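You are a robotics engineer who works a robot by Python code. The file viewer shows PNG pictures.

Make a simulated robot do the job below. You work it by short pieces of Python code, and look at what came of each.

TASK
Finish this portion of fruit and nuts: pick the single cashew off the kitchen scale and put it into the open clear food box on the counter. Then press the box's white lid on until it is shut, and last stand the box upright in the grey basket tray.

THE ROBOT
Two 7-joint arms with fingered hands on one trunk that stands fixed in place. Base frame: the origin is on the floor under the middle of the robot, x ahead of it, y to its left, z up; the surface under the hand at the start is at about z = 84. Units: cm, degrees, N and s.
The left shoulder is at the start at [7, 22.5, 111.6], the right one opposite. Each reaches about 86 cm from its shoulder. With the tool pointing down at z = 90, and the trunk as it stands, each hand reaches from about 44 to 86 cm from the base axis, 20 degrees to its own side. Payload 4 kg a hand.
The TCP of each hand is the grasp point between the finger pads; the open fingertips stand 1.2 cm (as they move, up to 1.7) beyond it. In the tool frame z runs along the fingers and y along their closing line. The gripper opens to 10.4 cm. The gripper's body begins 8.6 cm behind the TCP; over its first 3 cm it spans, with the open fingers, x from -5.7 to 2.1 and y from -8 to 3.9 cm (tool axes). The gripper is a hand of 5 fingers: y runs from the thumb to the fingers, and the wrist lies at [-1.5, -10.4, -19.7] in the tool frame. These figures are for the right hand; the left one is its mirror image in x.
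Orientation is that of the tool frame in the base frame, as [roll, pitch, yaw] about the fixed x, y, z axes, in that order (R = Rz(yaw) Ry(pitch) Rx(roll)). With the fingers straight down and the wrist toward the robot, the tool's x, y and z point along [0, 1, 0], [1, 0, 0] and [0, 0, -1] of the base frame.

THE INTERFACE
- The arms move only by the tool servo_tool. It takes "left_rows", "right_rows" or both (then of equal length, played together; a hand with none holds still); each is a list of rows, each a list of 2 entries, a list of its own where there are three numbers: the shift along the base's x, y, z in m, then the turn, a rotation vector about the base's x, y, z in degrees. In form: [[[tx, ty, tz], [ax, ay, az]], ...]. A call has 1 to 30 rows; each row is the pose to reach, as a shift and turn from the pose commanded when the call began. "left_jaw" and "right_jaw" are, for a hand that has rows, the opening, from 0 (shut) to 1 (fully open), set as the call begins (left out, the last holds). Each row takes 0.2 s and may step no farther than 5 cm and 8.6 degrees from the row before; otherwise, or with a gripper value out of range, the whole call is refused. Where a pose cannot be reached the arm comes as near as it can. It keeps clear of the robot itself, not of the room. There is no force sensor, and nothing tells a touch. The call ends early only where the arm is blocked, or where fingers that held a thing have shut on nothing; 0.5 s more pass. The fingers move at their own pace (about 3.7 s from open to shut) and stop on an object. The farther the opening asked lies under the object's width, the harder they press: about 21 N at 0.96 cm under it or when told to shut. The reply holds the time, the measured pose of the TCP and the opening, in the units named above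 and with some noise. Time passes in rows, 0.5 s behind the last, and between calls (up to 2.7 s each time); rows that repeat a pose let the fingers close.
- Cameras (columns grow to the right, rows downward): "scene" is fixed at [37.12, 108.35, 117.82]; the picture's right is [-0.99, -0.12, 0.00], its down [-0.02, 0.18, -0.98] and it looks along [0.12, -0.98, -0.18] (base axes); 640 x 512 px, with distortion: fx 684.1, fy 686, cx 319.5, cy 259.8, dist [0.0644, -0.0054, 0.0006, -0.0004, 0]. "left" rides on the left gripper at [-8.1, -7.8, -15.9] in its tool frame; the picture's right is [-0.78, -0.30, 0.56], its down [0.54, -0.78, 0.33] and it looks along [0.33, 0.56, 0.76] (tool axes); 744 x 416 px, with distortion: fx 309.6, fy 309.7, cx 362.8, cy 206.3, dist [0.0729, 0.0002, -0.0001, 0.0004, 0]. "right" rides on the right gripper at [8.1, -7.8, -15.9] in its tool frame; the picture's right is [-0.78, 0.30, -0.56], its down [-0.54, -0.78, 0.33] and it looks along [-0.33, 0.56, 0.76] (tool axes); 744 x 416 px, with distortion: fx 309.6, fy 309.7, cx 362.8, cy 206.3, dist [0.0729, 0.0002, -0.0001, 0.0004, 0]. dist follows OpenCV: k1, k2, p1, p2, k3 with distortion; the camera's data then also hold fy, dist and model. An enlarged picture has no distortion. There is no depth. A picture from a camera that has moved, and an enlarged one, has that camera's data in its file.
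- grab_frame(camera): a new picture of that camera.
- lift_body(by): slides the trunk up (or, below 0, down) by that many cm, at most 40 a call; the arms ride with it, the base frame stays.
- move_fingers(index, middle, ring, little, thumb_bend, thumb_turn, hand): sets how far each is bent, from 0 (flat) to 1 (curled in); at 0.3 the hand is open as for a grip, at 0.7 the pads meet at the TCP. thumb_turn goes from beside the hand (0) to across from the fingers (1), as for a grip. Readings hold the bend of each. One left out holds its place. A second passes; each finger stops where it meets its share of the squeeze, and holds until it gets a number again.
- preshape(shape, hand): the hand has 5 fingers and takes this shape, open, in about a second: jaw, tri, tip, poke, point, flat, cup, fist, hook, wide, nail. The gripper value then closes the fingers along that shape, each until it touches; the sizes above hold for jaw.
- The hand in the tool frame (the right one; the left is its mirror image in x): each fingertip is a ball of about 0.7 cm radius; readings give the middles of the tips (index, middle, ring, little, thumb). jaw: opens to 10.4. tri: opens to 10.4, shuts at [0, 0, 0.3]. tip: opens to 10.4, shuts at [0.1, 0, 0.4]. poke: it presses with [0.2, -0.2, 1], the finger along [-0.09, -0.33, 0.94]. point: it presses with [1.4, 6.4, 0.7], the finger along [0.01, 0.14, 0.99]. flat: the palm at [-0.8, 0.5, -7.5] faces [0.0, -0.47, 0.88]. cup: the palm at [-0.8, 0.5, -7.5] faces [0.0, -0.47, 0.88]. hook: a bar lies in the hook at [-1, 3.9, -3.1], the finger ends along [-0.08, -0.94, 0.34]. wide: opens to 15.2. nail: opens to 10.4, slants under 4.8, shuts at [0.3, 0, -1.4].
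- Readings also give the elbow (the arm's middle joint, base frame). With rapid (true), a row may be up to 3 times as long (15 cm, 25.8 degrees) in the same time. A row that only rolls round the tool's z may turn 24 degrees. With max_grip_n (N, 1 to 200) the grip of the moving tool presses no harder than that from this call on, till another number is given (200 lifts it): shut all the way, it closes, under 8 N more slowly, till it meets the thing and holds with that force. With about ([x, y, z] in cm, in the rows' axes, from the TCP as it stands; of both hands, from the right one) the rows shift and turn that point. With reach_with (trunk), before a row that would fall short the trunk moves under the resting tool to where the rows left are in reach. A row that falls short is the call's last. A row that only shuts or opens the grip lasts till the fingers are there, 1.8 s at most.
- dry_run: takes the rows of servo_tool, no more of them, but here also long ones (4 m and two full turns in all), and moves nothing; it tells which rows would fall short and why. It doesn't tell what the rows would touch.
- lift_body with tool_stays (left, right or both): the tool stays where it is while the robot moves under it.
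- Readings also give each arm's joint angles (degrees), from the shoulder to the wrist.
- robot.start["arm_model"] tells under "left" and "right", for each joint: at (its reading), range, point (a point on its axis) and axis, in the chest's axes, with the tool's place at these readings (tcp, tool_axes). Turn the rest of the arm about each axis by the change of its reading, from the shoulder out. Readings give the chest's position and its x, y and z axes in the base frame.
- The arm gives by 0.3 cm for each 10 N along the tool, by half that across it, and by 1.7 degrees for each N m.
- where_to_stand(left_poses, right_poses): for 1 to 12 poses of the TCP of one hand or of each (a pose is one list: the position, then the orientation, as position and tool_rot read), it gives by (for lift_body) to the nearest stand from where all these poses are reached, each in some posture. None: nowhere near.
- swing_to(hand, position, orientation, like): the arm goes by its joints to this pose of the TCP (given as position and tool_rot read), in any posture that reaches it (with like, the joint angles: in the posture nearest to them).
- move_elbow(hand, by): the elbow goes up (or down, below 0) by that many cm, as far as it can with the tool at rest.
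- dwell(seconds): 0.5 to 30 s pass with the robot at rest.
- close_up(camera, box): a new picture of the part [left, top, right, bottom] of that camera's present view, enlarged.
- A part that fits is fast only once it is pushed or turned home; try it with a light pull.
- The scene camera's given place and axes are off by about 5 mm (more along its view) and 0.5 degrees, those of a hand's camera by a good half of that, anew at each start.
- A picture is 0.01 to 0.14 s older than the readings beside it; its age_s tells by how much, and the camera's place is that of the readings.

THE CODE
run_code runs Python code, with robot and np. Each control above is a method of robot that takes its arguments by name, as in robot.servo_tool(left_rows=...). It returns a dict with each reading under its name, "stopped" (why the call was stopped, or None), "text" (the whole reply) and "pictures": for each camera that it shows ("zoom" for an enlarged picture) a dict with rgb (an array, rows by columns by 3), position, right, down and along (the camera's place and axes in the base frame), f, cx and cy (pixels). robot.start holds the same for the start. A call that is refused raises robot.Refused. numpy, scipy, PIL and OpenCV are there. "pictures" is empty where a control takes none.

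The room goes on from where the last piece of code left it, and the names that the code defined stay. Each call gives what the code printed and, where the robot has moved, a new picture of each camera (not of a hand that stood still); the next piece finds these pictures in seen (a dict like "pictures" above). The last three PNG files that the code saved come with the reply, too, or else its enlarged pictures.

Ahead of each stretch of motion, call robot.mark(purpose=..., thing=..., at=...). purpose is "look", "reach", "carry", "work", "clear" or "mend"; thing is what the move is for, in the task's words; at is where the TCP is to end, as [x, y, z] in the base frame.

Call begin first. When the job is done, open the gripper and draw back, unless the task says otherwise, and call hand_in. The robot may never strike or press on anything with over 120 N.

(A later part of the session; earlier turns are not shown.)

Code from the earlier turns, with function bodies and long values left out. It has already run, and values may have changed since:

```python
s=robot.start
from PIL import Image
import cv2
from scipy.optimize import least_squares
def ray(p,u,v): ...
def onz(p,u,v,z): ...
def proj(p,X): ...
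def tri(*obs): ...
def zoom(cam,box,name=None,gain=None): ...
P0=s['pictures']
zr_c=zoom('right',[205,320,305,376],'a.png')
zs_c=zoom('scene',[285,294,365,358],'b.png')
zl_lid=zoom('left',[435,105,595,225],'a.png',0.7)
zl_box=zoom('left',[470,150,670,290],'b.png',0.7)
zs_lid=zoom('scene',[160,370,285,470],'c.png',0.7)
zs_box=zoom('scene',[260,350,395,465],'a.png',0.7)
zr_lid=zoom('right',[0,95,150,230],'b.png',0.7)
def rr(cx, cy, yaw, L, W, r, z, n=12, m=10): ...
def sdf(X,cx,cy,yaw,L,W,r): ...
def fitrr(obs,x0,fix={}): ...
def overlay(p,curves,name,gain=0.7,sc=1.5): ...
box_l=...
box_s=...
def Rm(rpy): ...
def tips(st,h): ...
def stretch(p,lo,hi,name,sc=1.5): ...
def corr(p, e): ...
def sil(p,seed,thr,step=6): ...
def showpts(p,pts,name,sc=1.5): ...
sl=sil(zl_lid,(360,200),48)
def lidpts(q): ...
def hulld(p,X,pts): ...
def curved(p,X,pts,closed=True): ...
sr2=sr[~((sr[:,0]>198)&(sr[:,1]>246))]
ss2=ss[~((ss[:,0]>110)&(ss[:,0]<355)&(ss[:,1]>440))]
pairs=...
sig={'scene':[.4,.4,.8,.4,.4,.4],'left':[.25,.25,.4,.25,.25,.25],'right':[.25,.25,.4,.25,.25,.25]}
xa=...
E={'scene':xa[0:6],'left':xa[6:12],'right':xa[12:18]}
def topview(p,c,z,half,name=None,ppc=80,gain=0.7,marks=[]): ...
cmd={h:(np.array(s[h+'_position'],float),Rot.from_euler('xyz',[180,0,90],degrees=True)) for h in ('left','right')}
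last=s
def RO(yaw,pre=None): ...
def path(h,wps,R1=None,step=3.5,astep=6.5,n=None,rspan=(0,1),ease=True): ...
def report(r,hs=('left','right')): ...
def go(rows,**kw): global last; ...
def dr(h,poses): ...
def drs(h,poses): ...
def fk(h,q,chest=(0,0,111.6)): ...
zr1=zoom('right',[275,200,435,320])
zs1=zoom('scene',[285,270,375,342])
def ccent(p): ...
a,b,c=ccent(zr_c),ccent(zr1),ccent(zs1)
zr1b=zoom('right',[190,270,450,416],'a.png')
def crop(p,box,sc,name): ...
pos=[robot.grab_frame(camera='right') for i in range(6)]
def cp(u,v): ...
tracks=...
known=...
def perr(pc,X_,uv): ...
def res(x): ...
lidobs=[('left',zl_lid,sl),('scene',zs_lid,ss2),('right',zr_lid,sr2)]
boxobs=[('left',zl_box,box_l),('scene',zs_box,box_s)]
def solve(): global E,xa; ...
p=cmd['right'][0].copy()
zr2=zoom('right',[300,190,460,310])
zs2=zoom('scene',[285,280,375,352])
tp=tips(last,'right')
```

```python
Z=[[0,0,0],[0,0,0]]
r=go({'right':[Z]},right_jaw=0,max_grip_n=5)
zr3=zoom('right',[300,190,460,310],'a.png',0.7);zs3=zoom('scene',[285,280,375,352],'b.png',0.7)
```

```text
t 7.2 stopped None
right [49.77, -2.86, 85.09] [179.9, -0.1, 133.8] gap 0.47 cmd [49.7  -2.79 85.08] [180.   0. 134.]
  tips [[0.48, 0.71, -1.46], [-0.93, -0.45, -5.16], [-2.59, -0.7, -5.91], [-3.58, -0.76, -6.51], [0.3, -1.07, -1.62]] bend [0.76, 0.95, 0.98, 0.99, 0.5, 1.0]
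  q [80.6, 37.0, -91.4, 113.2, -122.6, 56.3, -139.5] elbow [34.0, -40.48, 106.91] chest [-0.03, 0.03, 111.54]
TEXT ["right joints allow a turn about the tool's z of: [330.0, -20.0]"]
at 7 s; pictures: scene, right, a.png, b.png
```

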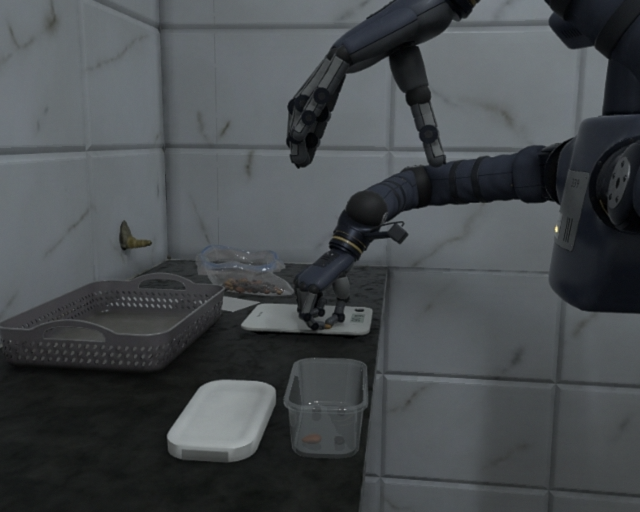

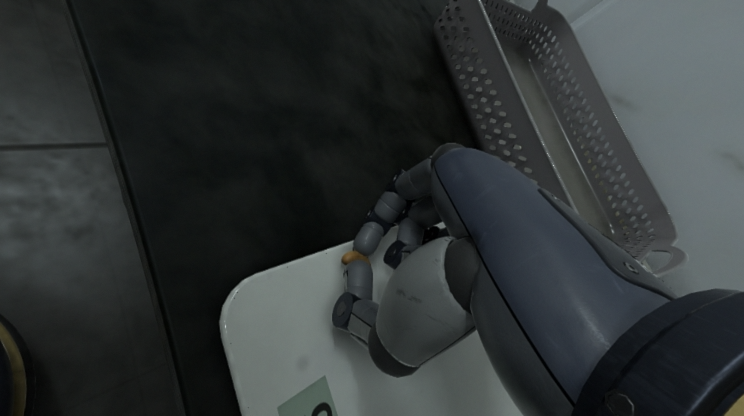

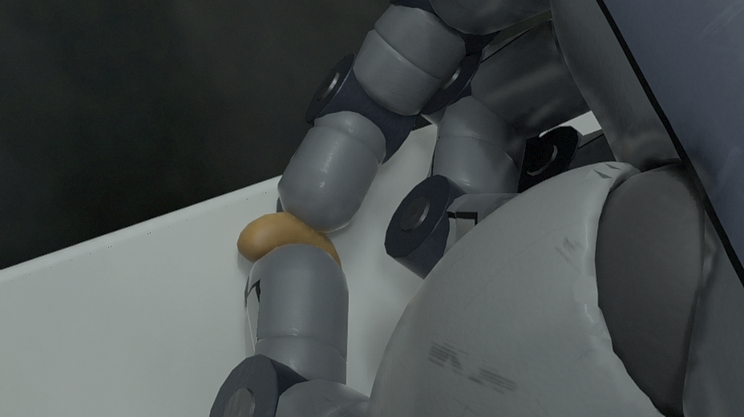

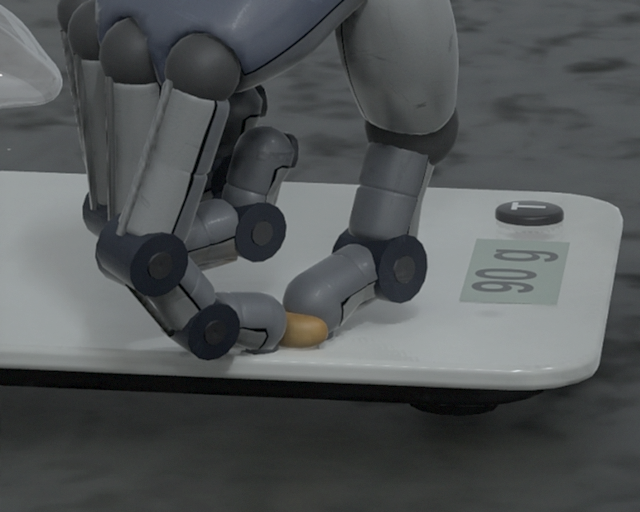

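```python
robot.mark(purpose='carry',thing='cashew',at=[45.3,33.0,85.5])
r=go({'right':[[[0,0,z/100],[0,0,0]] for z in (0.5,1.3,2.1,2.9)]})
zr3=zoom('right',[300,190,460,310],'a.png',0.7);zs3=zoom('scene',[285,270,375,342],'b.png',0.7)
```

```text
t 8.4 stopped None
right [49.69, -2.85, 88.08] [179.9, 0.0, 133.8] gap 0.43 cmd [49.7  -2.79 87.98] [180.   0. 134.]
  tips [[0.48, 0.71, -1.46], [-0.96, -0.21, -5.73], [-2.52, -0.6, -6.44], [-3.73, -0.69, -7.0], [0.3, -1.07, -1.62]] bend [0.75, 1.0, 1.0, 1.0, 0.5, 1.0]
  q [83.6, 37.5, -89.6, 114.5, -118.7, 58.7, -140.1] elbow [34.09, -41.11, 108.36] chest [-0.02, 0.02, 111.54]
TEXT ["right joints allow a turn about the tool's z of: [330.0, -20.0]"]
at 8 s; pictures: scene, right, a.png, b.png
```

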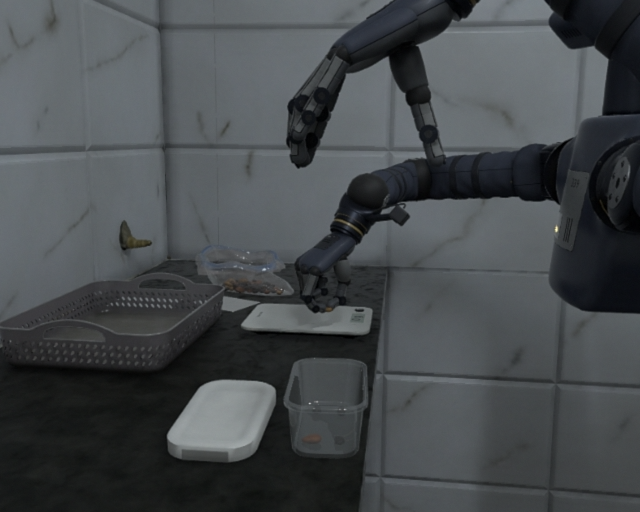

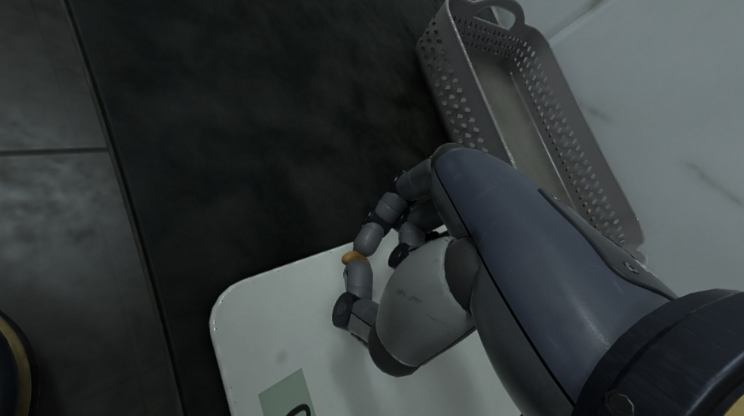

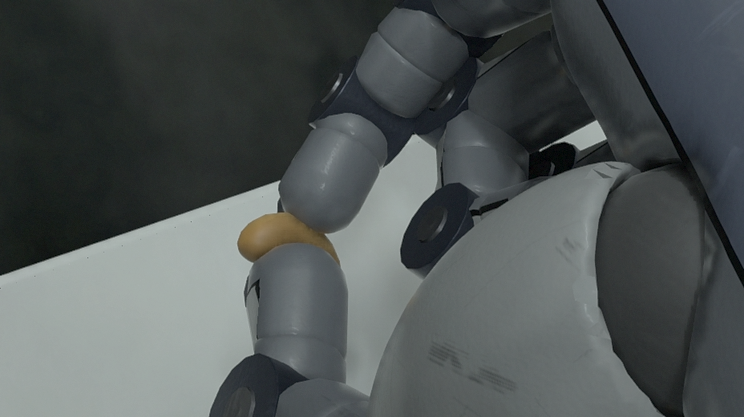

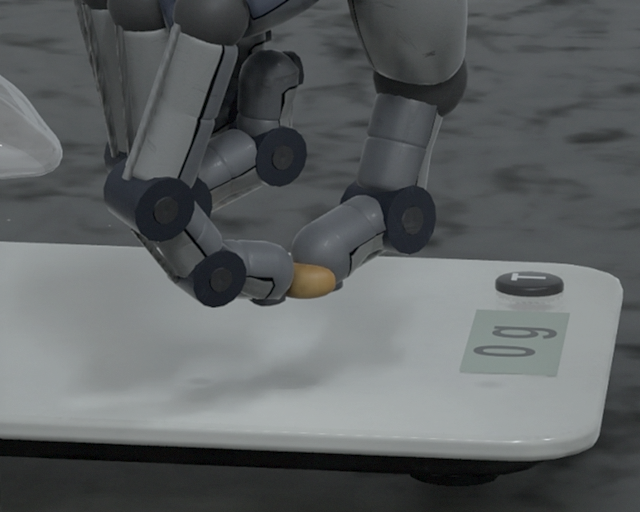

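```python
def pose(st,h): return np.array(st[h+'_position']),Rm(st[h+'_tool_rot'])
def ontool(p,u,v,st,h,x):
    t,R=pose(st,h);o_,d=ray(p,u,v);o_=R.T@(o_-t);d=R.T@d;return o_+d*(x-o_[0])/d[0]
pc=corr(zs3,E['scene'])
for n_,uv,x in (('iPIP',(167,209),1.5),('iDIP',(222,278),1.3),('mDIP',(283,157),-0.25),('tIP',(412,216),1.2),('iMCP',(213,5),0.9)):
    print(n_,ontool(pc,*uv,last,'right',x))
pr_=corr(zr3,E['right']);t,R=pose(last,'right')
for n_,a_,b_ in (('iDIP',(222,278),(329,85)),('mDIP',(283,157),(435,226)),('tIP',(412,216),(243,403))):
    X_,d=tri((pc,*a_),(pr_,*b_));print(n_,R.T@(X_-t),d)
for yw in (70,78,86):
  for tx,ty in ((0,0),(8,0),(8,-12),(8,12),(0,-12)):
    R=RO(yw,[tx,ty,0])
    print(yw,tx,ty,drs('right',[([48,10,94],RO(50)),([44.3,32,93],R),([44.3,32,85.5],R)])[:140])
```

```text
iPIP [ 1.5   4.35 -3.59]
iDIP [ 1.3   2.62 -1.67]
mDIP [-0.25 -0.32 -3.85]
tIP [ 1.2  -3.08 -2.32]
iMCP [ 0.9   2.63 -8.03]
iDIP [ 0.96  2.43 -1.62] [0.07205374120401867, 0.07205374120401276]
mDIP [-0.25 -0.22 -3.94] [0.10367338394538625, 0.10367338394536331]
tIP [ 0.89 -3.24 -2.28] [0.09051438112507094, 0.09051438112506673]
70 0 0 every row is in reach
70 8 0 every row is in reach
70 8 -12 every row is in reach
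70 8 12 every row is in reach
70 0 -12 every row is in reach
78 0 0 right hand would fall short: row 2, 3 (row 2: joint 7 at its end (1 is at the shoulder); short by 1.0 cm and 1.0 degrees; another posture of
78 8 0 every row is in reach
78 8 -12 every row is in reach
78 8 12 right hand would fall short: row 2, 3 (row 2: joint 7 at its end (1 is at the shoulder); short by 3.4 cm and 5.0 degrees; another posture of
78 0 -12 every row is in reach
86 0 0 right hand would fall short: row 2, 3 (row 2: joint 7 at its end (1 is at the shoulder); short by 5.2 cm and 8.0 degrees; no clear posture r
86 8 0 right hand would fall short: row 2, 3 (row 2: joint 7 at its end (1 is at the shoulder); short by 4.2 cm and 7.0 degrees; another posture of
86 8 -12 every row is in reach
86 8 12 right hand would fall short: row 2, 3 (row 2: joint 7 at its end (1 is at the shoulder); short by 6.9 cm and 12.0 degrees; another posture o
86 0 -12 right hand would fall short: row 2, 3 (row 2: joint 7 at its end (1 is at the shoulder); short by 1.5 cm and 3.0 degrees; another posture of
at 8 s; pictures: scene
```

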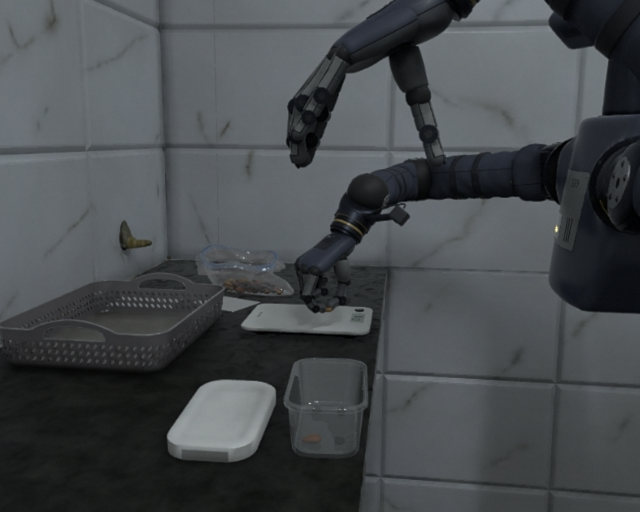

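```python
SP=np.array([[0.6,4.3,-3.6,1.2],[0.5,5.0,-3.9,1.2],[0.4,2.5,-1.65,1.05],[0.3,3.6,-1.7,1.05],[0.2,-3.2,-2.3,1.1],[0.2,-4.1,-2.3,1.1],[0.2,-3.5,-4.5,1.0],[0.2,-3.5,-7,1.9],
 [-1.1,2.4,-3.2,1.2],[-2.8,2.2,-3.8,1.2],[-4.3,1.5,-4.8,1.2],[-1.1,3.5,-3.3,1.2],[-2.8,3.1,-3.9,1.2],[-4.3,2.2,-4.9,1.2],[-1,-.3,-3.9,1.05],[-2.6,-.6,-4.4,1.05],[-3.9,-.7,-5,1.05],[-4.7,2,-8,1.1],[-4.5,-2,-10,1.5]])
Bx=xa[28:35]
def clear_(p,R):
    X=p+R.apply(SP[:,:3]);w=Bx.copy();w[3]-=0.5;w[4]-=0.5;w[5]-=.25
    dz=X[:,2]-Bx[6];sd=sdf(X,*w[:6])+np.maximum(-dz,0)*0.1
    return np.hypot(np.maximum(abs(sd)-0.25,0),np.maximum(dz,0))-SP[:,3]
ct=np.array([0.4,-0.1,-1.05])
for R_ in (RO(82,[8,-12,0]),RO(84,[6,-18,0])):
  for zc in (85.4,85.8,86.3):
    best=max(((clear_(np.array([x,y,zc])-R_.apply(ct),R_).min(),x,y) for x in np.arange(43,47,.1) for y in np.arange(31,34.1,.25)))
    p=np.array([best[1],best[2],zc])-R_.apply(ct)
    print(zc,np.array(best),p,'low',((p+R_.apply(SP[:,:3]))[:,2]-SP[:,3]).min(),drs('right',[([48,10,94],RO(50)),([p[0],p[1],93],R_),(p,R_)])[:100])
```

```text
85.4 [-0.28 44.3  34.  ] [44.92 34.18 84.47] low 84.8851923674503 every row is in reach
85.8 [-0.08 44.4  32.5 ] [45.02 32.68 84.87] low 85.28519236745029 every row is in reach
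86.3 [ 0.26 44.4  32.5 ] [45.02 32.68 85.37] low 85.78519236745029 every row is in reach
85.4 [-0.16 44.9  34.  ] [45.61 34.16 84.54] low 85.003308738219 every row is in reach
85.8 [ 0.08 45.1  32.  ] [45.81 32.16 84.94] low 85.403308738219 every row is in reach
86.3 [ 0.45 45.2  31.75] [45.91 31.91 85.44] low 85.903308738219 every row is in reach
at 8 s; pictures: scene
```

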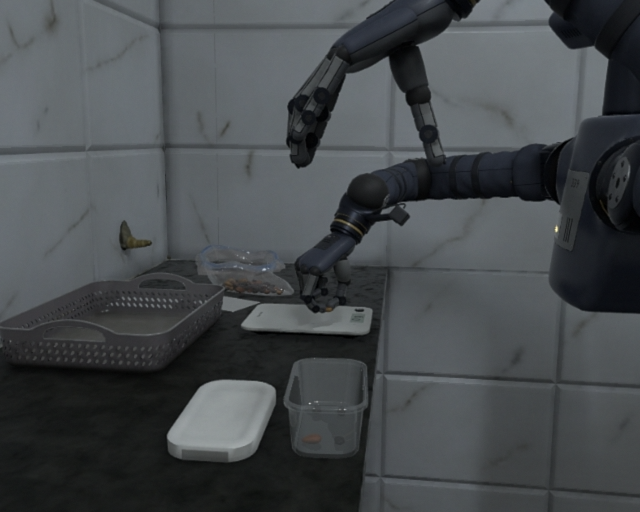

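```python
Rd=RO(84,[6,-18,0])
robot.mark(purpose='carry',thing='cashew',at=[45.8,32.5,85.5])
rows=path('right',[[49.3,1.5,92.5],[47.3,18,95],[46.0,29.5,93.8],[45.7,32.5,90.8]],Rd,n=15)
print(robot.dry_run(right_rows=rows)['text'])
if robot.dry_run(right_rows=rows)['text'].startswith('every'):
    r=go({'right':rows})
    st4=last
    zr4=zoom('right',[220,130,520,380]);zs4=zoom('scene',[250,320,430,464]);zl4=zoom('left',[460,110,744,300])
    t,R=pose(last,'right');tp=tips(last,'right')
    for p,k,n_ in ((zr4,'right','a.png'),(zs4,'scene','b.png'),(zl4,'left','c.png')):
        overlay(corr(p,E[k]),[rr(*Bx),tp[[0,4]],(t+SP[[0,2,4,8,9,10],:3]@R.T)],n_)
```

```text
every row is in reach
right fingertips at the last pose, as now bent (base frame): [[44.9, 33.1, 92.1], [44.8, 31.5, 96.4], [46.0, 30.9, 97.5], [47.0, 30.7, 98.4], [44.8, 31.3, 92.1]]
t 11.9 stopped None
right [45.59, 32.41, 90.84] [171.8, 17.2, 172.7] gap 0.43 cmd [45.7 32.5 90.8] [171.91  17.22 172.77]
  tips [[0.48, 0.71, -1.46], [-0.96, -0.21, -5.73], [-2.59, -0.48, -6.46], [-3.73, -0.69, -7.0], [0.37, -1.16, -1.52]] bend [0.76, 1.0, 1.0, 1.0, 0.5, 1.0]
  q [87.5, -16.7, -93.3, 73.3, -116.9, 44.5, -168.4] elbow [38.53, -11.13, 110.26] chest [0.07, 0.0, 111.65]
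TEXT ["right joints allow a turn about the tool's z of: [30.0, 0.0]"]
at 12 s; pictures: scene, right, a.png, b.png, c.png
```

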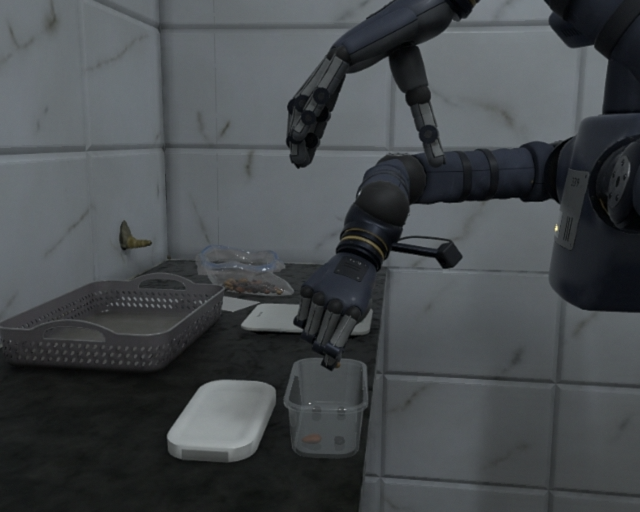

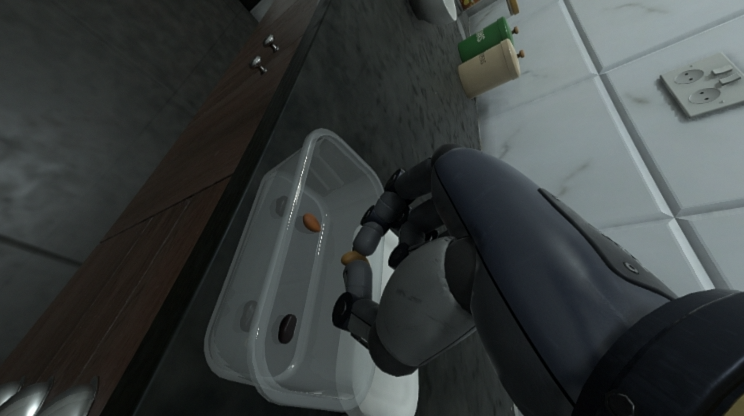

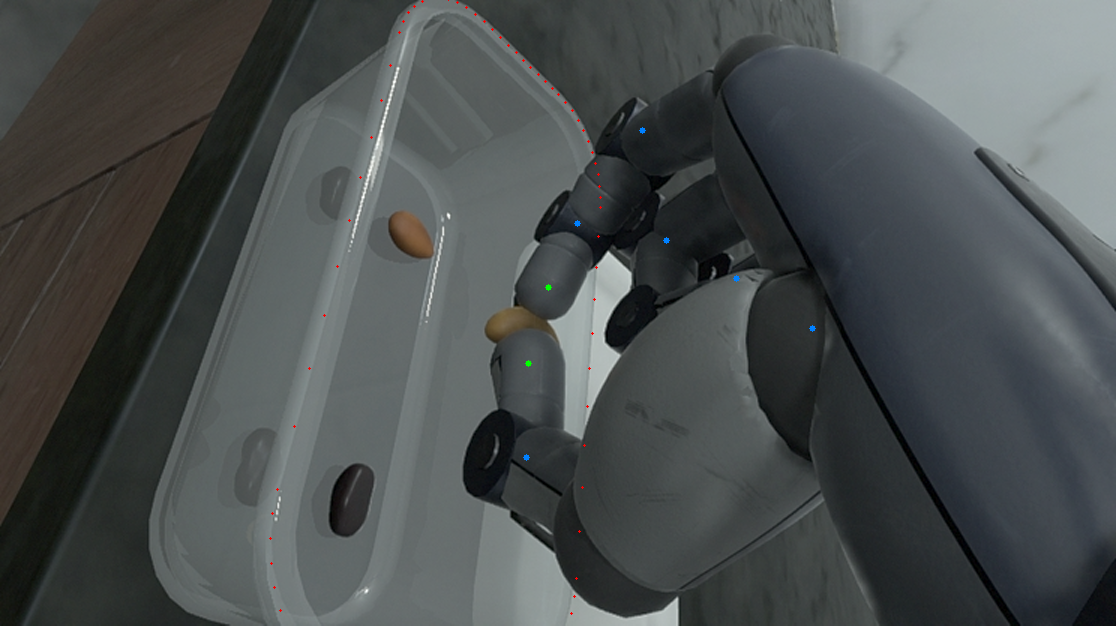

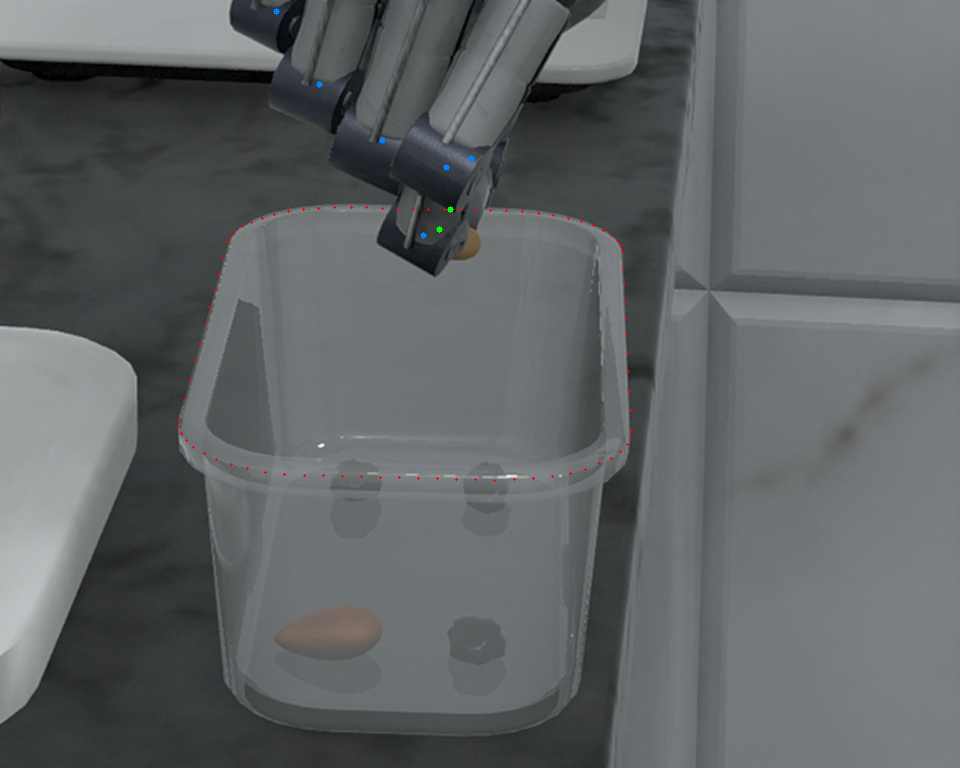

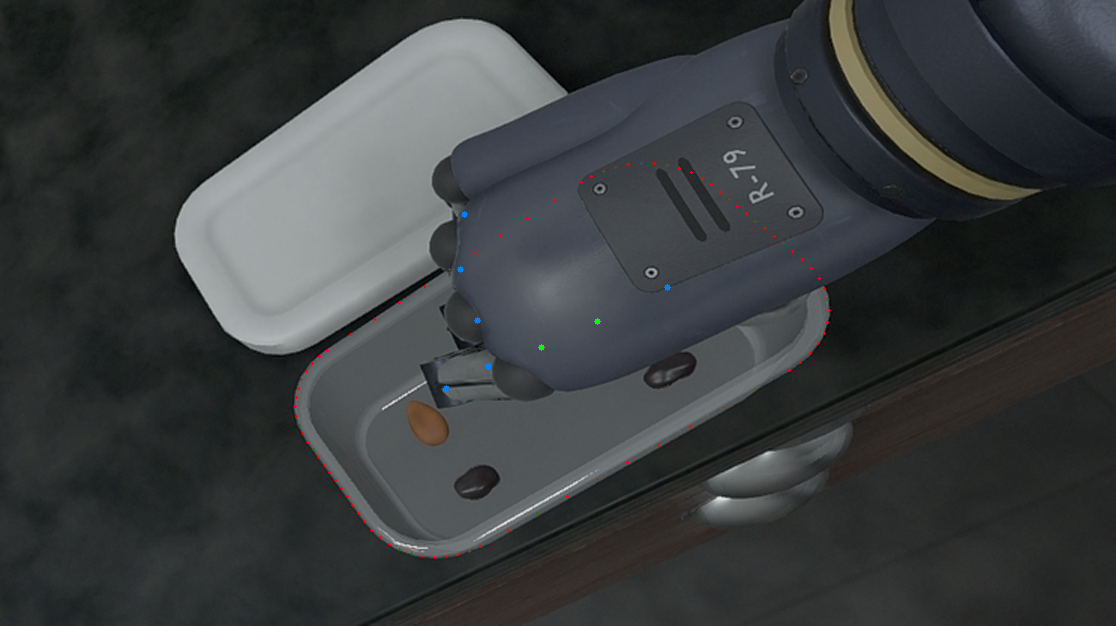

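```python
rows=path('right',[[45.8,32.5,85.3]],n=5)
print(robot.dry_run(right_rows=rows)['text'])
if robot.dry_run(right_rows=rows)['text'].startswith('every'):
    r=go({'right':rows})
    zs5=zoom('scene',[250,320,430,464],'a.png',0.7)
    robot.mark(purpose='clear',thing='cashew',at=[45.8,32.5,85.3])
    r=go({'right':[Z]},right_jaw=0.19)
    zs5=zoom('scene',[250,320,430,464],'b.png',0.7);zr5=zoom('right',[220,130,520,380],'c.png',0.7)
```

```text
every row is in reach
right fingertips at the last pose, as now bent (base frame): [[45.0, 33.1, 86.6], [44.9, 31.5, 90.9], [46.1, 31.0, 92.0], [47.1, 30.7, 92.9], [45.0, 31.3, 86.5]]
t 13.3 stopped None
right [45.74, 32.59, 85.36] [171.8, 17.2, 172.6] gap 0.43 cmd [45.8 32.5 85.3] [171.91  17.22 172.77]
  tips [[0.48, 0.71, -1.46], [-0.96, -0.21, -5.73], [-2.59, -0.48, -6.46], [-3.73, -0.69, -7.0], [0.37, -1.16, -1.52]] bend [0.76, 1.0, 1.0, 1.0, 0.5, 1.0]
  q [81.6, -17.5, -97.0, 70.4, -121.9, 40.5, -167.8] elbow [37.55, -10.49, 106.92] chest [0.01, -0.04, 111.62]
TEXT ["right joints allow a turn about the tool's z of: [30.0, 0.0]"]
t 14.6 stopped None
right [45.74, 32.57, 85.36] [171.8, 17.2, 172.6] gap 1.98 cmd [45.8 32.5 85.3] [171.91  17.22 172.77]
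  tips [[0.24, 1.68, -1.48], [-0.92, -0.37, -4.79], [-2.47, -0.73, -5.78], [-3.71, -0.81, -6.37], [0.24, -1.77, -1.56]] bend [0.72, 0.94, 0.97, 0.98, 0.5, 1.0]
  q [81.6, -17.5, -97.0, 70.4, -121.9, 40.5, -167.8] elbow [37.55, -10.49, 106.92] chest [0.01, -0.04, 111.62]
TEXT ["right joints allow a turn about the tool's z of: [30.0, 0.0]"]
at 15 s; pictures: scene, right, a.png, b.png, c.png
```

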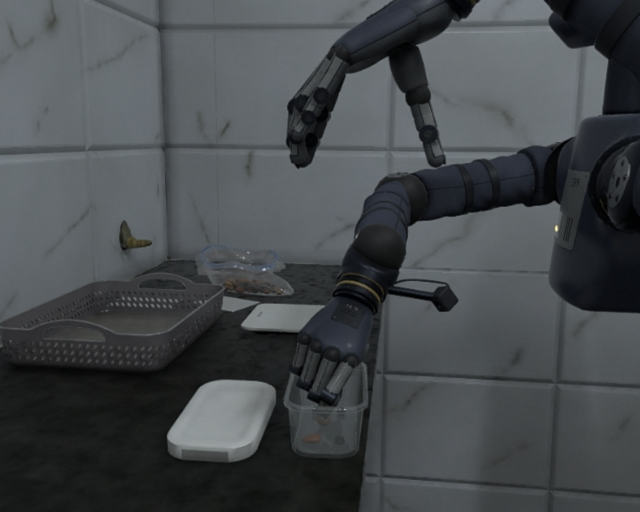

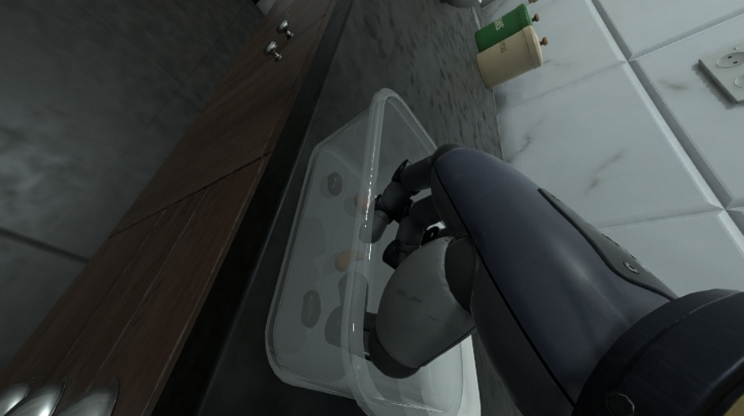

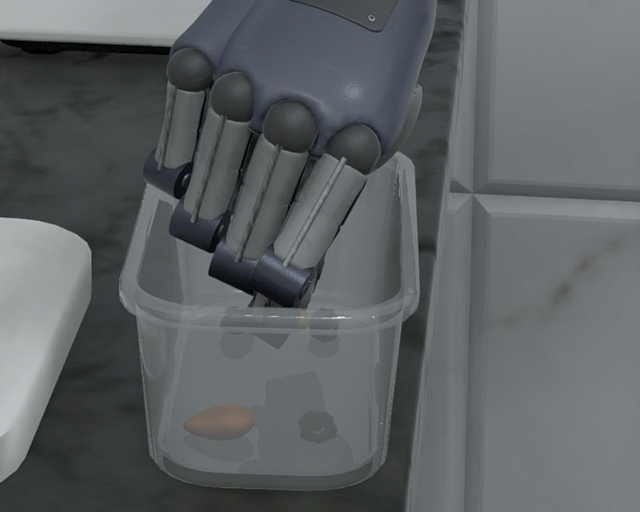

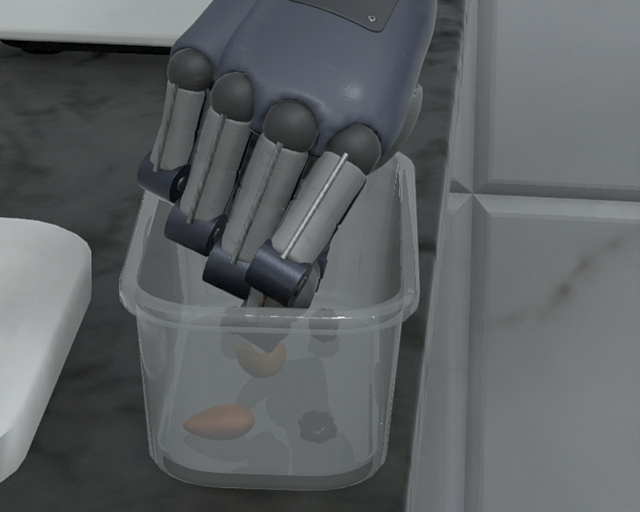

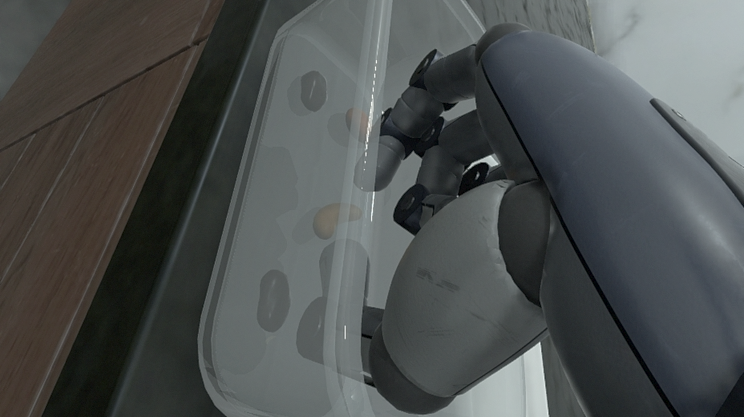

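```python
CT={}
for h in ('left','right'):
    t,R=pose(s,h);p=P0[h]
    CT[h]=(R.T@(p['position']-t),R.T@np.stack([p['right'],p['down'],p['along']],1))
def camat(h,p,R):
    q={k:v for k,v in P0[h].items() if k!='rgb'};M=R.as_matrix()
    q['position']=np.array(p)+M@CT[h][0];q['right'],q['down'],q['along']=(M@CT[h][1]).T;return q
for p,R in (([42,-5,100],RO(60)),([42,0,100],RO(70,[6,-10,0])),([42,0,102],RO(70,[10,-10,0])),([42,3,100],RO(75,[8,-12,0]))):
    print(proj(camat('right',p,R),[[45.2,25,90],[45.2,41,90],[45.2,25,84],[57,34,86],[78,8,88]]).round().tolist())
Rl=RO(0,[-3.8,0,0])
rest=[([57.3,33.9,85.5],Rl),([57,34,94],RO(0)),([45.3,33.3,94],RO(4)),([45.3,33.3,89],RO(4)),([45.3,33.3,98],RO(4)),([78,8,98],RO(-2)),([78,8,89],RO(-2))]
for mid in ([42,44,108],[44,42,106],[41,45,110],[42,42,102]):
    print(mid,drs('left',[(mid,RO(0)),([57.8,33.9,94],Rl)]+rest)[:200])
```

```text
[[303.0, 30.0], [292.0, -68.0], [285.0, 65.0], [357.0, 35.0], [487.0, 195.0]]
[[313.0, 98.0], [315.0, 19.0], [287.0, 124.0], [357.0, 111.0], [463.0, 277.0]]
[[297.0, 120.0], [298.0, 48.0], [274.0, 146.0], [342.0, 130.0], [452.0, 287.0]]
[[319.0, 127.0], [326.0, 52.0], [291.0, 151.0], [362.0, 140.0], [462.0, 318.0]]
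[42, 44, 108] left hand would fall short: row 8 (row 8: the arm would meet the other arm; short by 6.8 cm and 1.0 degrees; another posture of the arm reaches the last pose; with reach_with the robot looks for a pla
[44, 42, 106] left hand would fall short: row 9 (row 9: the arm would meet the other arm; short by 7.7 cm and 0.0 degrees; another posture of the arm reaches the last pose; with reach_with the robot looks for a pla
[41, 45, 110] left hand would fall short: row 8 (row 8: the arm would meet the other arm; short by 5.7 cm and 1.0 degrees; another posture of the arm reaches the last pose; with reach_with the robot looks for a pla
[42, 42, 102] left hand would fall short: row 9 (row 9: the arm would meet the other arm; short by 8.9 cm and 0.0 degrees; another posture of the arm reaches the last pose; with reach_with the robot looks for a pla
at 15 s; pictures: scene
```

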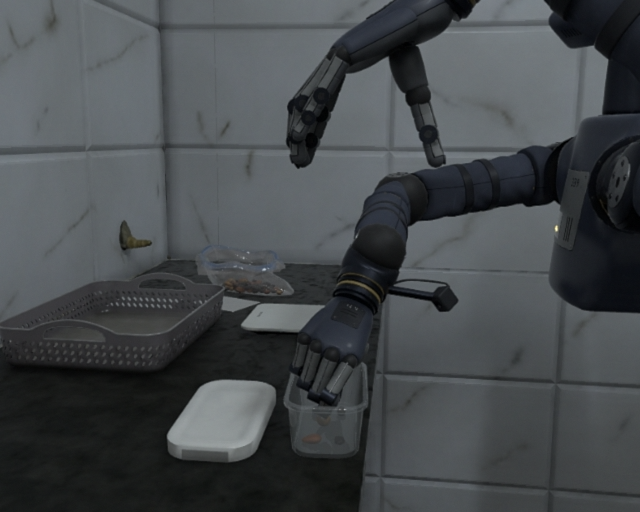

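```python
robot.mark(purpose='clear',thing='cashew',at=[42,0,99])
rows=path('right',[[45.5,32.4,89.5],[45.0,30.5,94],[43.8,20,97.5],[42,0,99]],RO(73,[8,-12,0]),n=13,rspan=(0.2,1))
d=robot.dry_run(right_rows=rows)['text'];print(d)
if d.startswith('every'):
    r=go({'right':rows})
    zl6=zoom('left',[420,90,690,300]);overlay(corr(zl6,E['left']),[rr(*Bx),*lidpts(xa[18:28])],'a.png')
    zr6=zoom('right',[230,20,450,170]);overlay(corr(zr6,E['right']),[rr(*Bx),*lidpts(xa[18:28])],'b.png')
    for mid in ([48,40,106],[42,44,108],[44,42,106],[41,45,110],[42,42,102]):
        print(mid,drs('left',[(mid,RO(0)),([57.8,33.9,94],Rl)]+rest)[:200])
```

```text
every row is in reach
right fingertips at the last pose, as now bent (base frame): [[41.9, 1.5, 100.6], [41.7, -1.3, 103.7], [42.9, -2.3, 104.9], [43.9, -2.8, 105.6], [40.9, -1.8, 100.1]]
t 17.7 stopped None
right [41.92, -0.04, 99.05] [168.7, 9.0, 162.0] gap 1.98 cmd [42.  0. 99.] [168.75   9.08 162.1 ]
  tips [[0.24, 1.68, -1.48], [-0.89, -0.38, -4.67], [-2.54, -0.73, -5.63], [-3.63, -0.86, -6.21], [0.24, -1.77, -1.56]] bend [0.72, 0.93, 0.95, 0.96, 0.5, 1.0]
  q [95.7, 43.7, -86.3, 128.9, -103.5, 48.5, -162.8] elbow [32.18, -43.79, 114.31] chest [0.02, -0.02, 111.58]
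TEXT ["right joints allow a turn about the tool's z of: [340.0, 0.0]"]
[48, 40, 106] left hand would fall short: row 8, 9 (row 8: joint 1, 2 at its end (1 is at the shoulder); short by 14.5 cm and 2.0 degrees; another posture of the arm reaches the last pose; with reach_with the robot
[42, 44, 108] every row is in reach
[44, 42, 106] every row is in reach
[41, 45, 110] every row is in reach
[42, 42, 102] every row is in reach
at 18 s; pictures: scene, right, a.png, b.png
```

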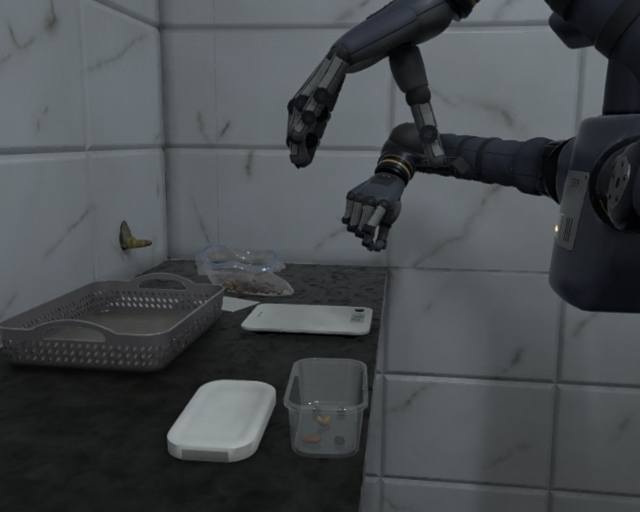

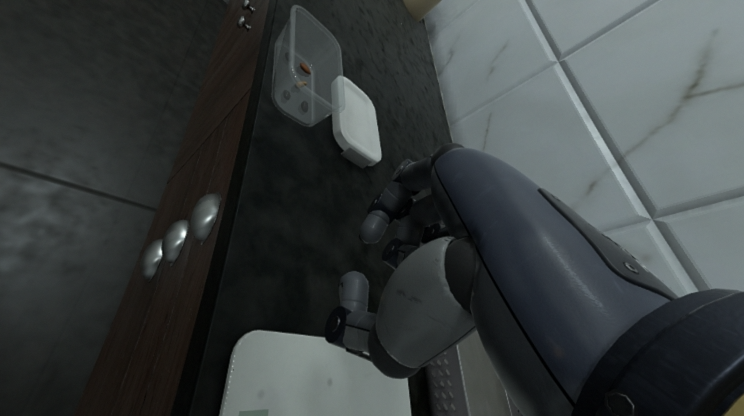

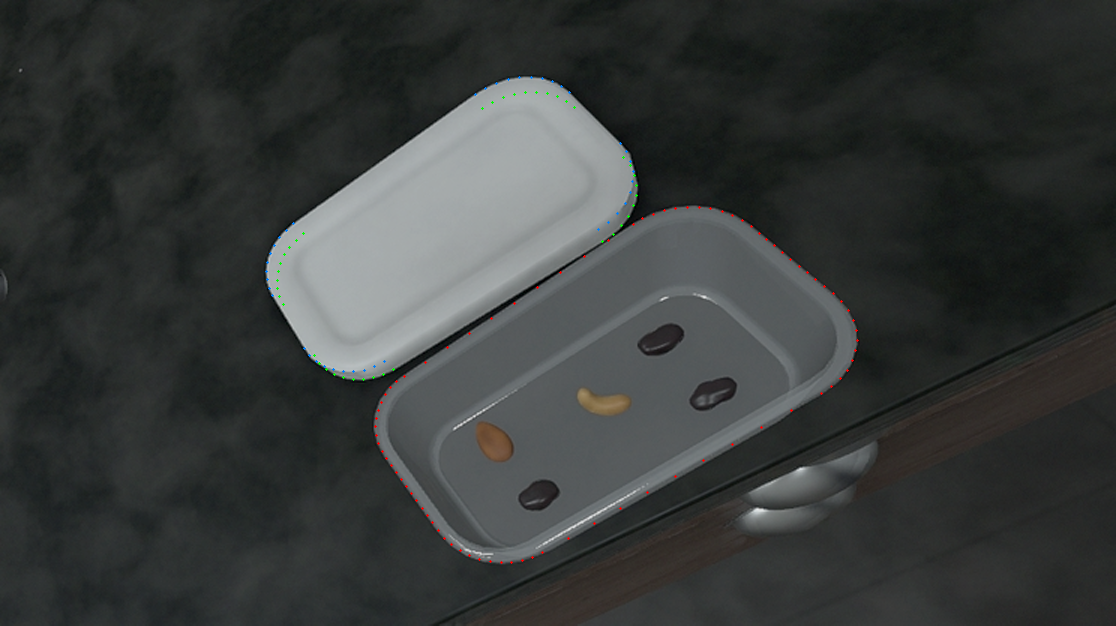

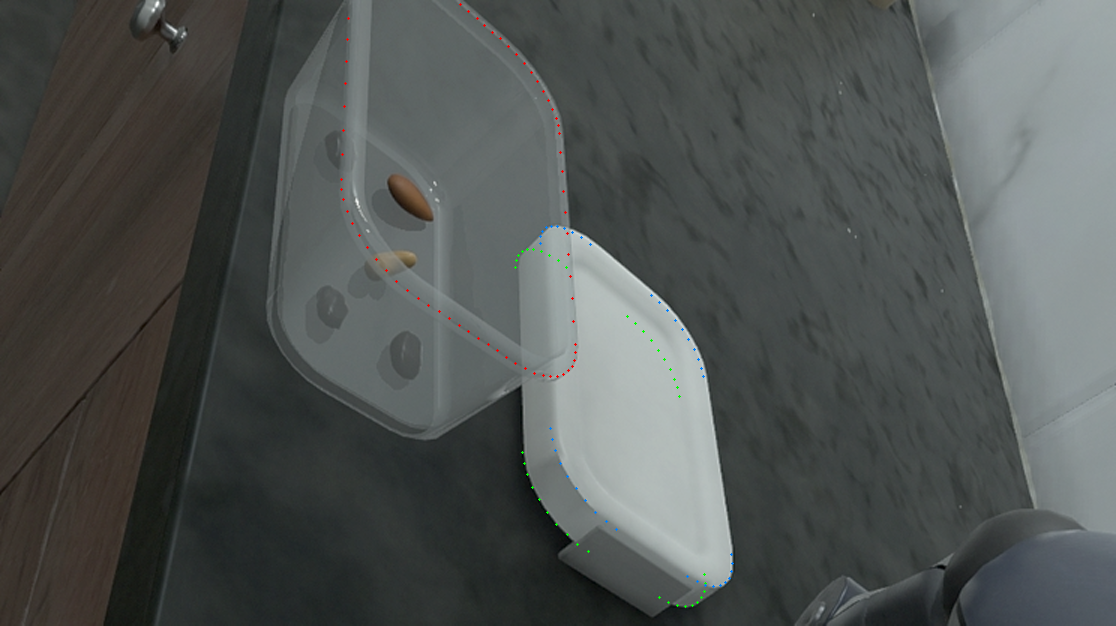

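```python
Rl=RO(0,[-3.8,0,0])
rows=path('left',[[41.8,44,108.5],[49,38.5,99.5],[56.5,34.3,94.5],[57.7,33.8,91.5]],Rl,n=13)
p0,R0=cmd['left']
more=[[[float(a) for a in (np.array(p)-p0)/100],[float(a) for a in (R*R0.inv()).as_rotvec(degrees=True)]] for p,R in rest]
d=robot.dry_run(left_rows=rows+more)['text'];print(d)
if d.startswith('every'):
    robot.mark(purpose='reach',thing='white lid',at=[57.2,33.8,85.6])
    r=robot.preshape(shape='wide',hand='left');report(r,['left'])
    r=go({'left':rows},left_jaw=11.3/15.2)
    st7=last
    zl7=zoom('left',[190,110,744,416]);zs7=zoom('scene',[140,300,390,500]);zr7=zoom('right',[230,0,510,180])
    tp=tips(last,'left');print(tp)
    for p,k,n_ in ((zl7,'left','a.png'),(zs7,'scene','b.png'),(zr7,'right','c.png')):
        overlay(corr(p,E[k]),[rr(*Bx),*lidpts(xa[18:28]),tp],n_)
```

```text
every row is in reach
left fingertips at the last pose, as now bent (base frame): [[83.8, 7.2, 88.8], [83.9, 8.9, 88.7], [84.1, 10.6, 89.1], [83.8, 12.1, 91.0], [72.1, 8.2, 88.9]]
t 18.6 stopped None
left [40.36, 45.8, 115.85] [-180.0, 0.1, 90.0] gap 15.06 cmd [ 40.35  45.79 115.86] [180.   0.  90.]
  tips [[-0.62, 8.12, -1.44], [1.02, 8.22, -1.19], [2.85, 7.87, -1.36], [4.39, 7.27, -3.18], [-0.23, -8.32, -1.38]] bend [0.15, 0.17, 0.16, 0.07, 0.0, 1.0]
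  q [9.0, 93.6, 35.1, 106.6, 95.1, -95.8, 18.7] elbow [8.03, 55.33, 115.06] chest [0.01, -0.04, 111.59]
t 21.6 stopped None
left [57.74, 34.01, 91.71] [-179.7, 3.5, 89.8] gap 11.32 cmd [57.7 33.8 91.5] [180.    3.8  90. ]
  tips [[-0.67, 6.33, -0.02], [1.11, 6.31, 0.21], [2.8, 6.38, -0.24], [4.26, 6.12, -2.18], [-0.08, -6.44, -0.11]] bend [0.29, 0.28, 0.27, 0.25, 0.38, 0.97]
  q [-44.0, 125.6, 26.1, 103.4, 83.0, -31.8, 50.4] elbow [22.22, 48.74, 124.67] chest [0.03, -0.05, 111.6]
TEXT ["left joints allow a turn about the tool's z of: [10.0, -100.0]"]
[[64.07 33.32 91.74]
 [64.05 35.08 91.4 ]
 [64.13 36.8  91.75]
 [63.89 38.37 93.59]
 [51.3  33.96 91.86]]
at 22 s; pictures: scene, left, a.png, b.png, c.png
```

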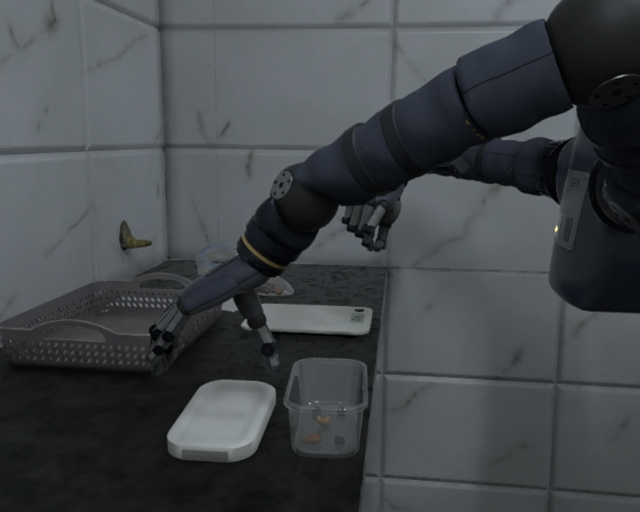

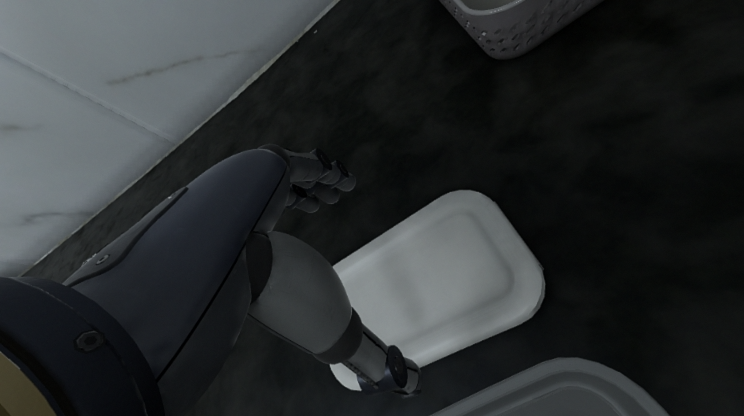

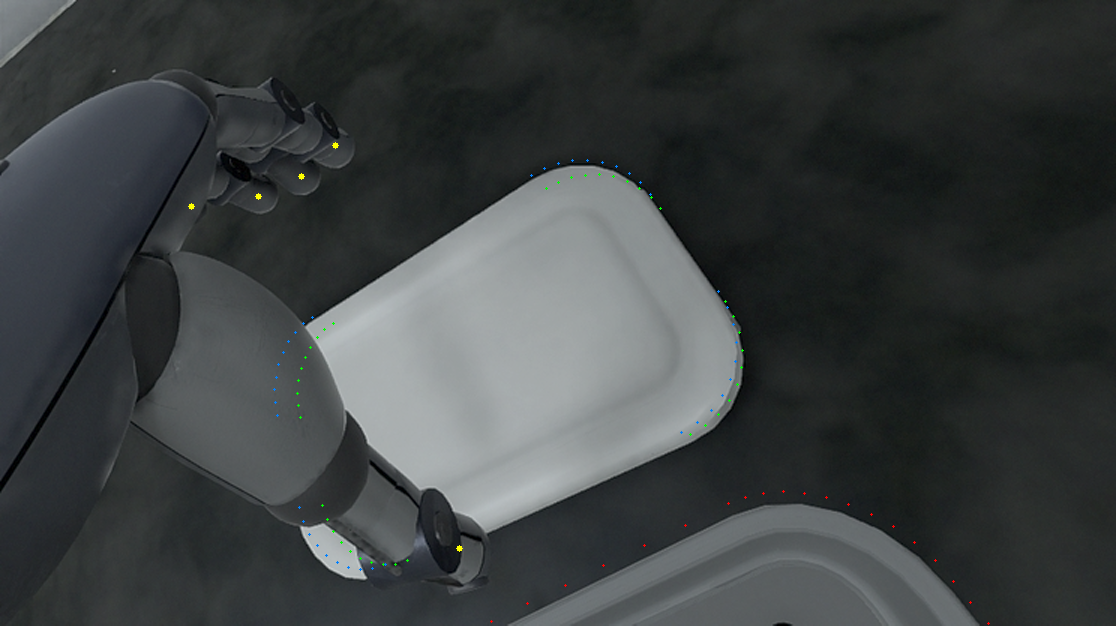

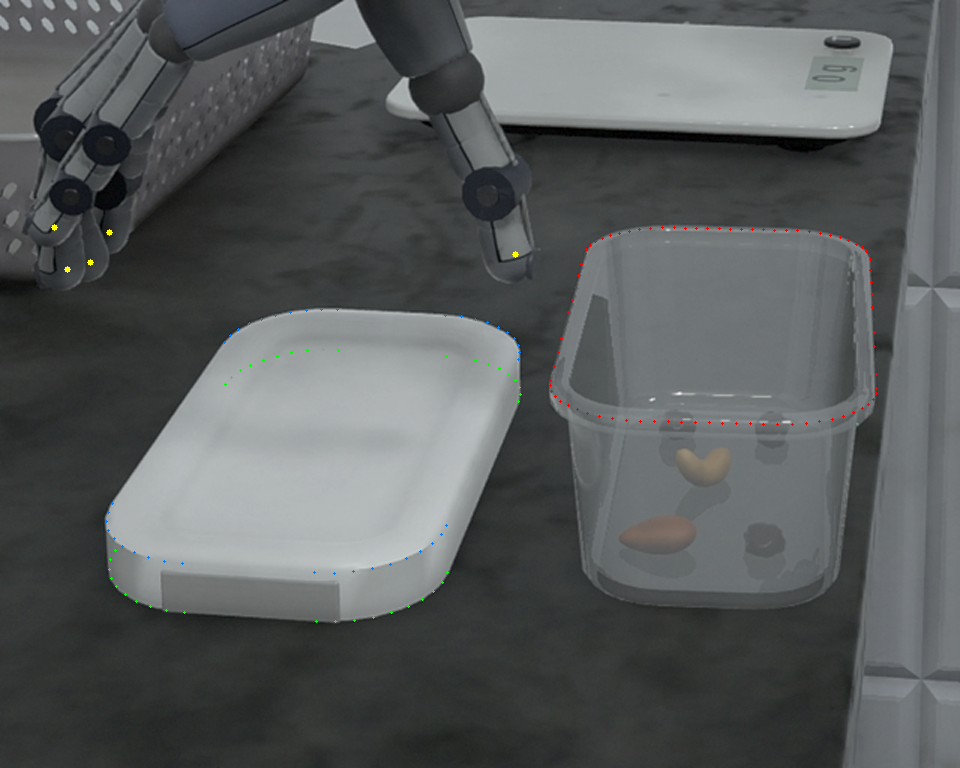

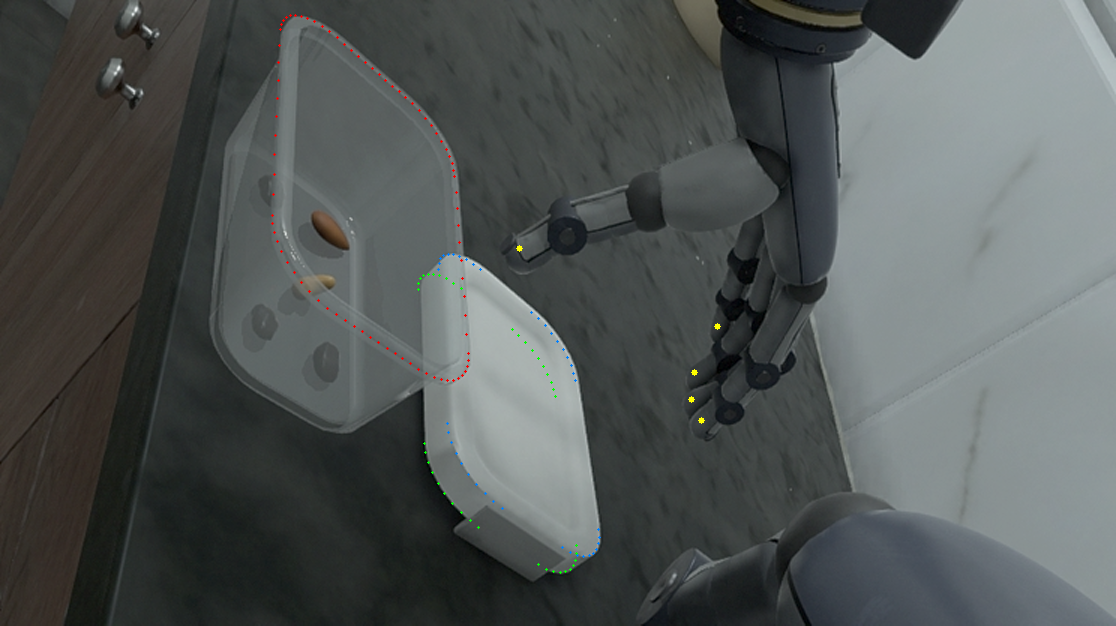

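```python
print(drs('left',rest))
zl7b=zoom('left',[320,170,744,416])
s7=sil(zl7b,(230,180),45);showpts(zl7b,s7,'a.png')
s7b=sil(zl7b,(450,385),35);showpts(zl7b,s7b,'b.png')
zs7b=zoom('scene',[235,325,305,381]);overlay(corr(zs7b,E['scene']),[tp],'c.png')
```

```text
left hand would fall short: row 6, 7 (row 6: joint 1, 2 at its end (1 is at the shoulder); short by 14.5 cm and 2.0 degrees; another posture of the arm reaches the last pose; with reach_with the robot looks for a place from which the rows are in reach)
at 22 s; pictures: scene, a.png, b.png, c.png
```

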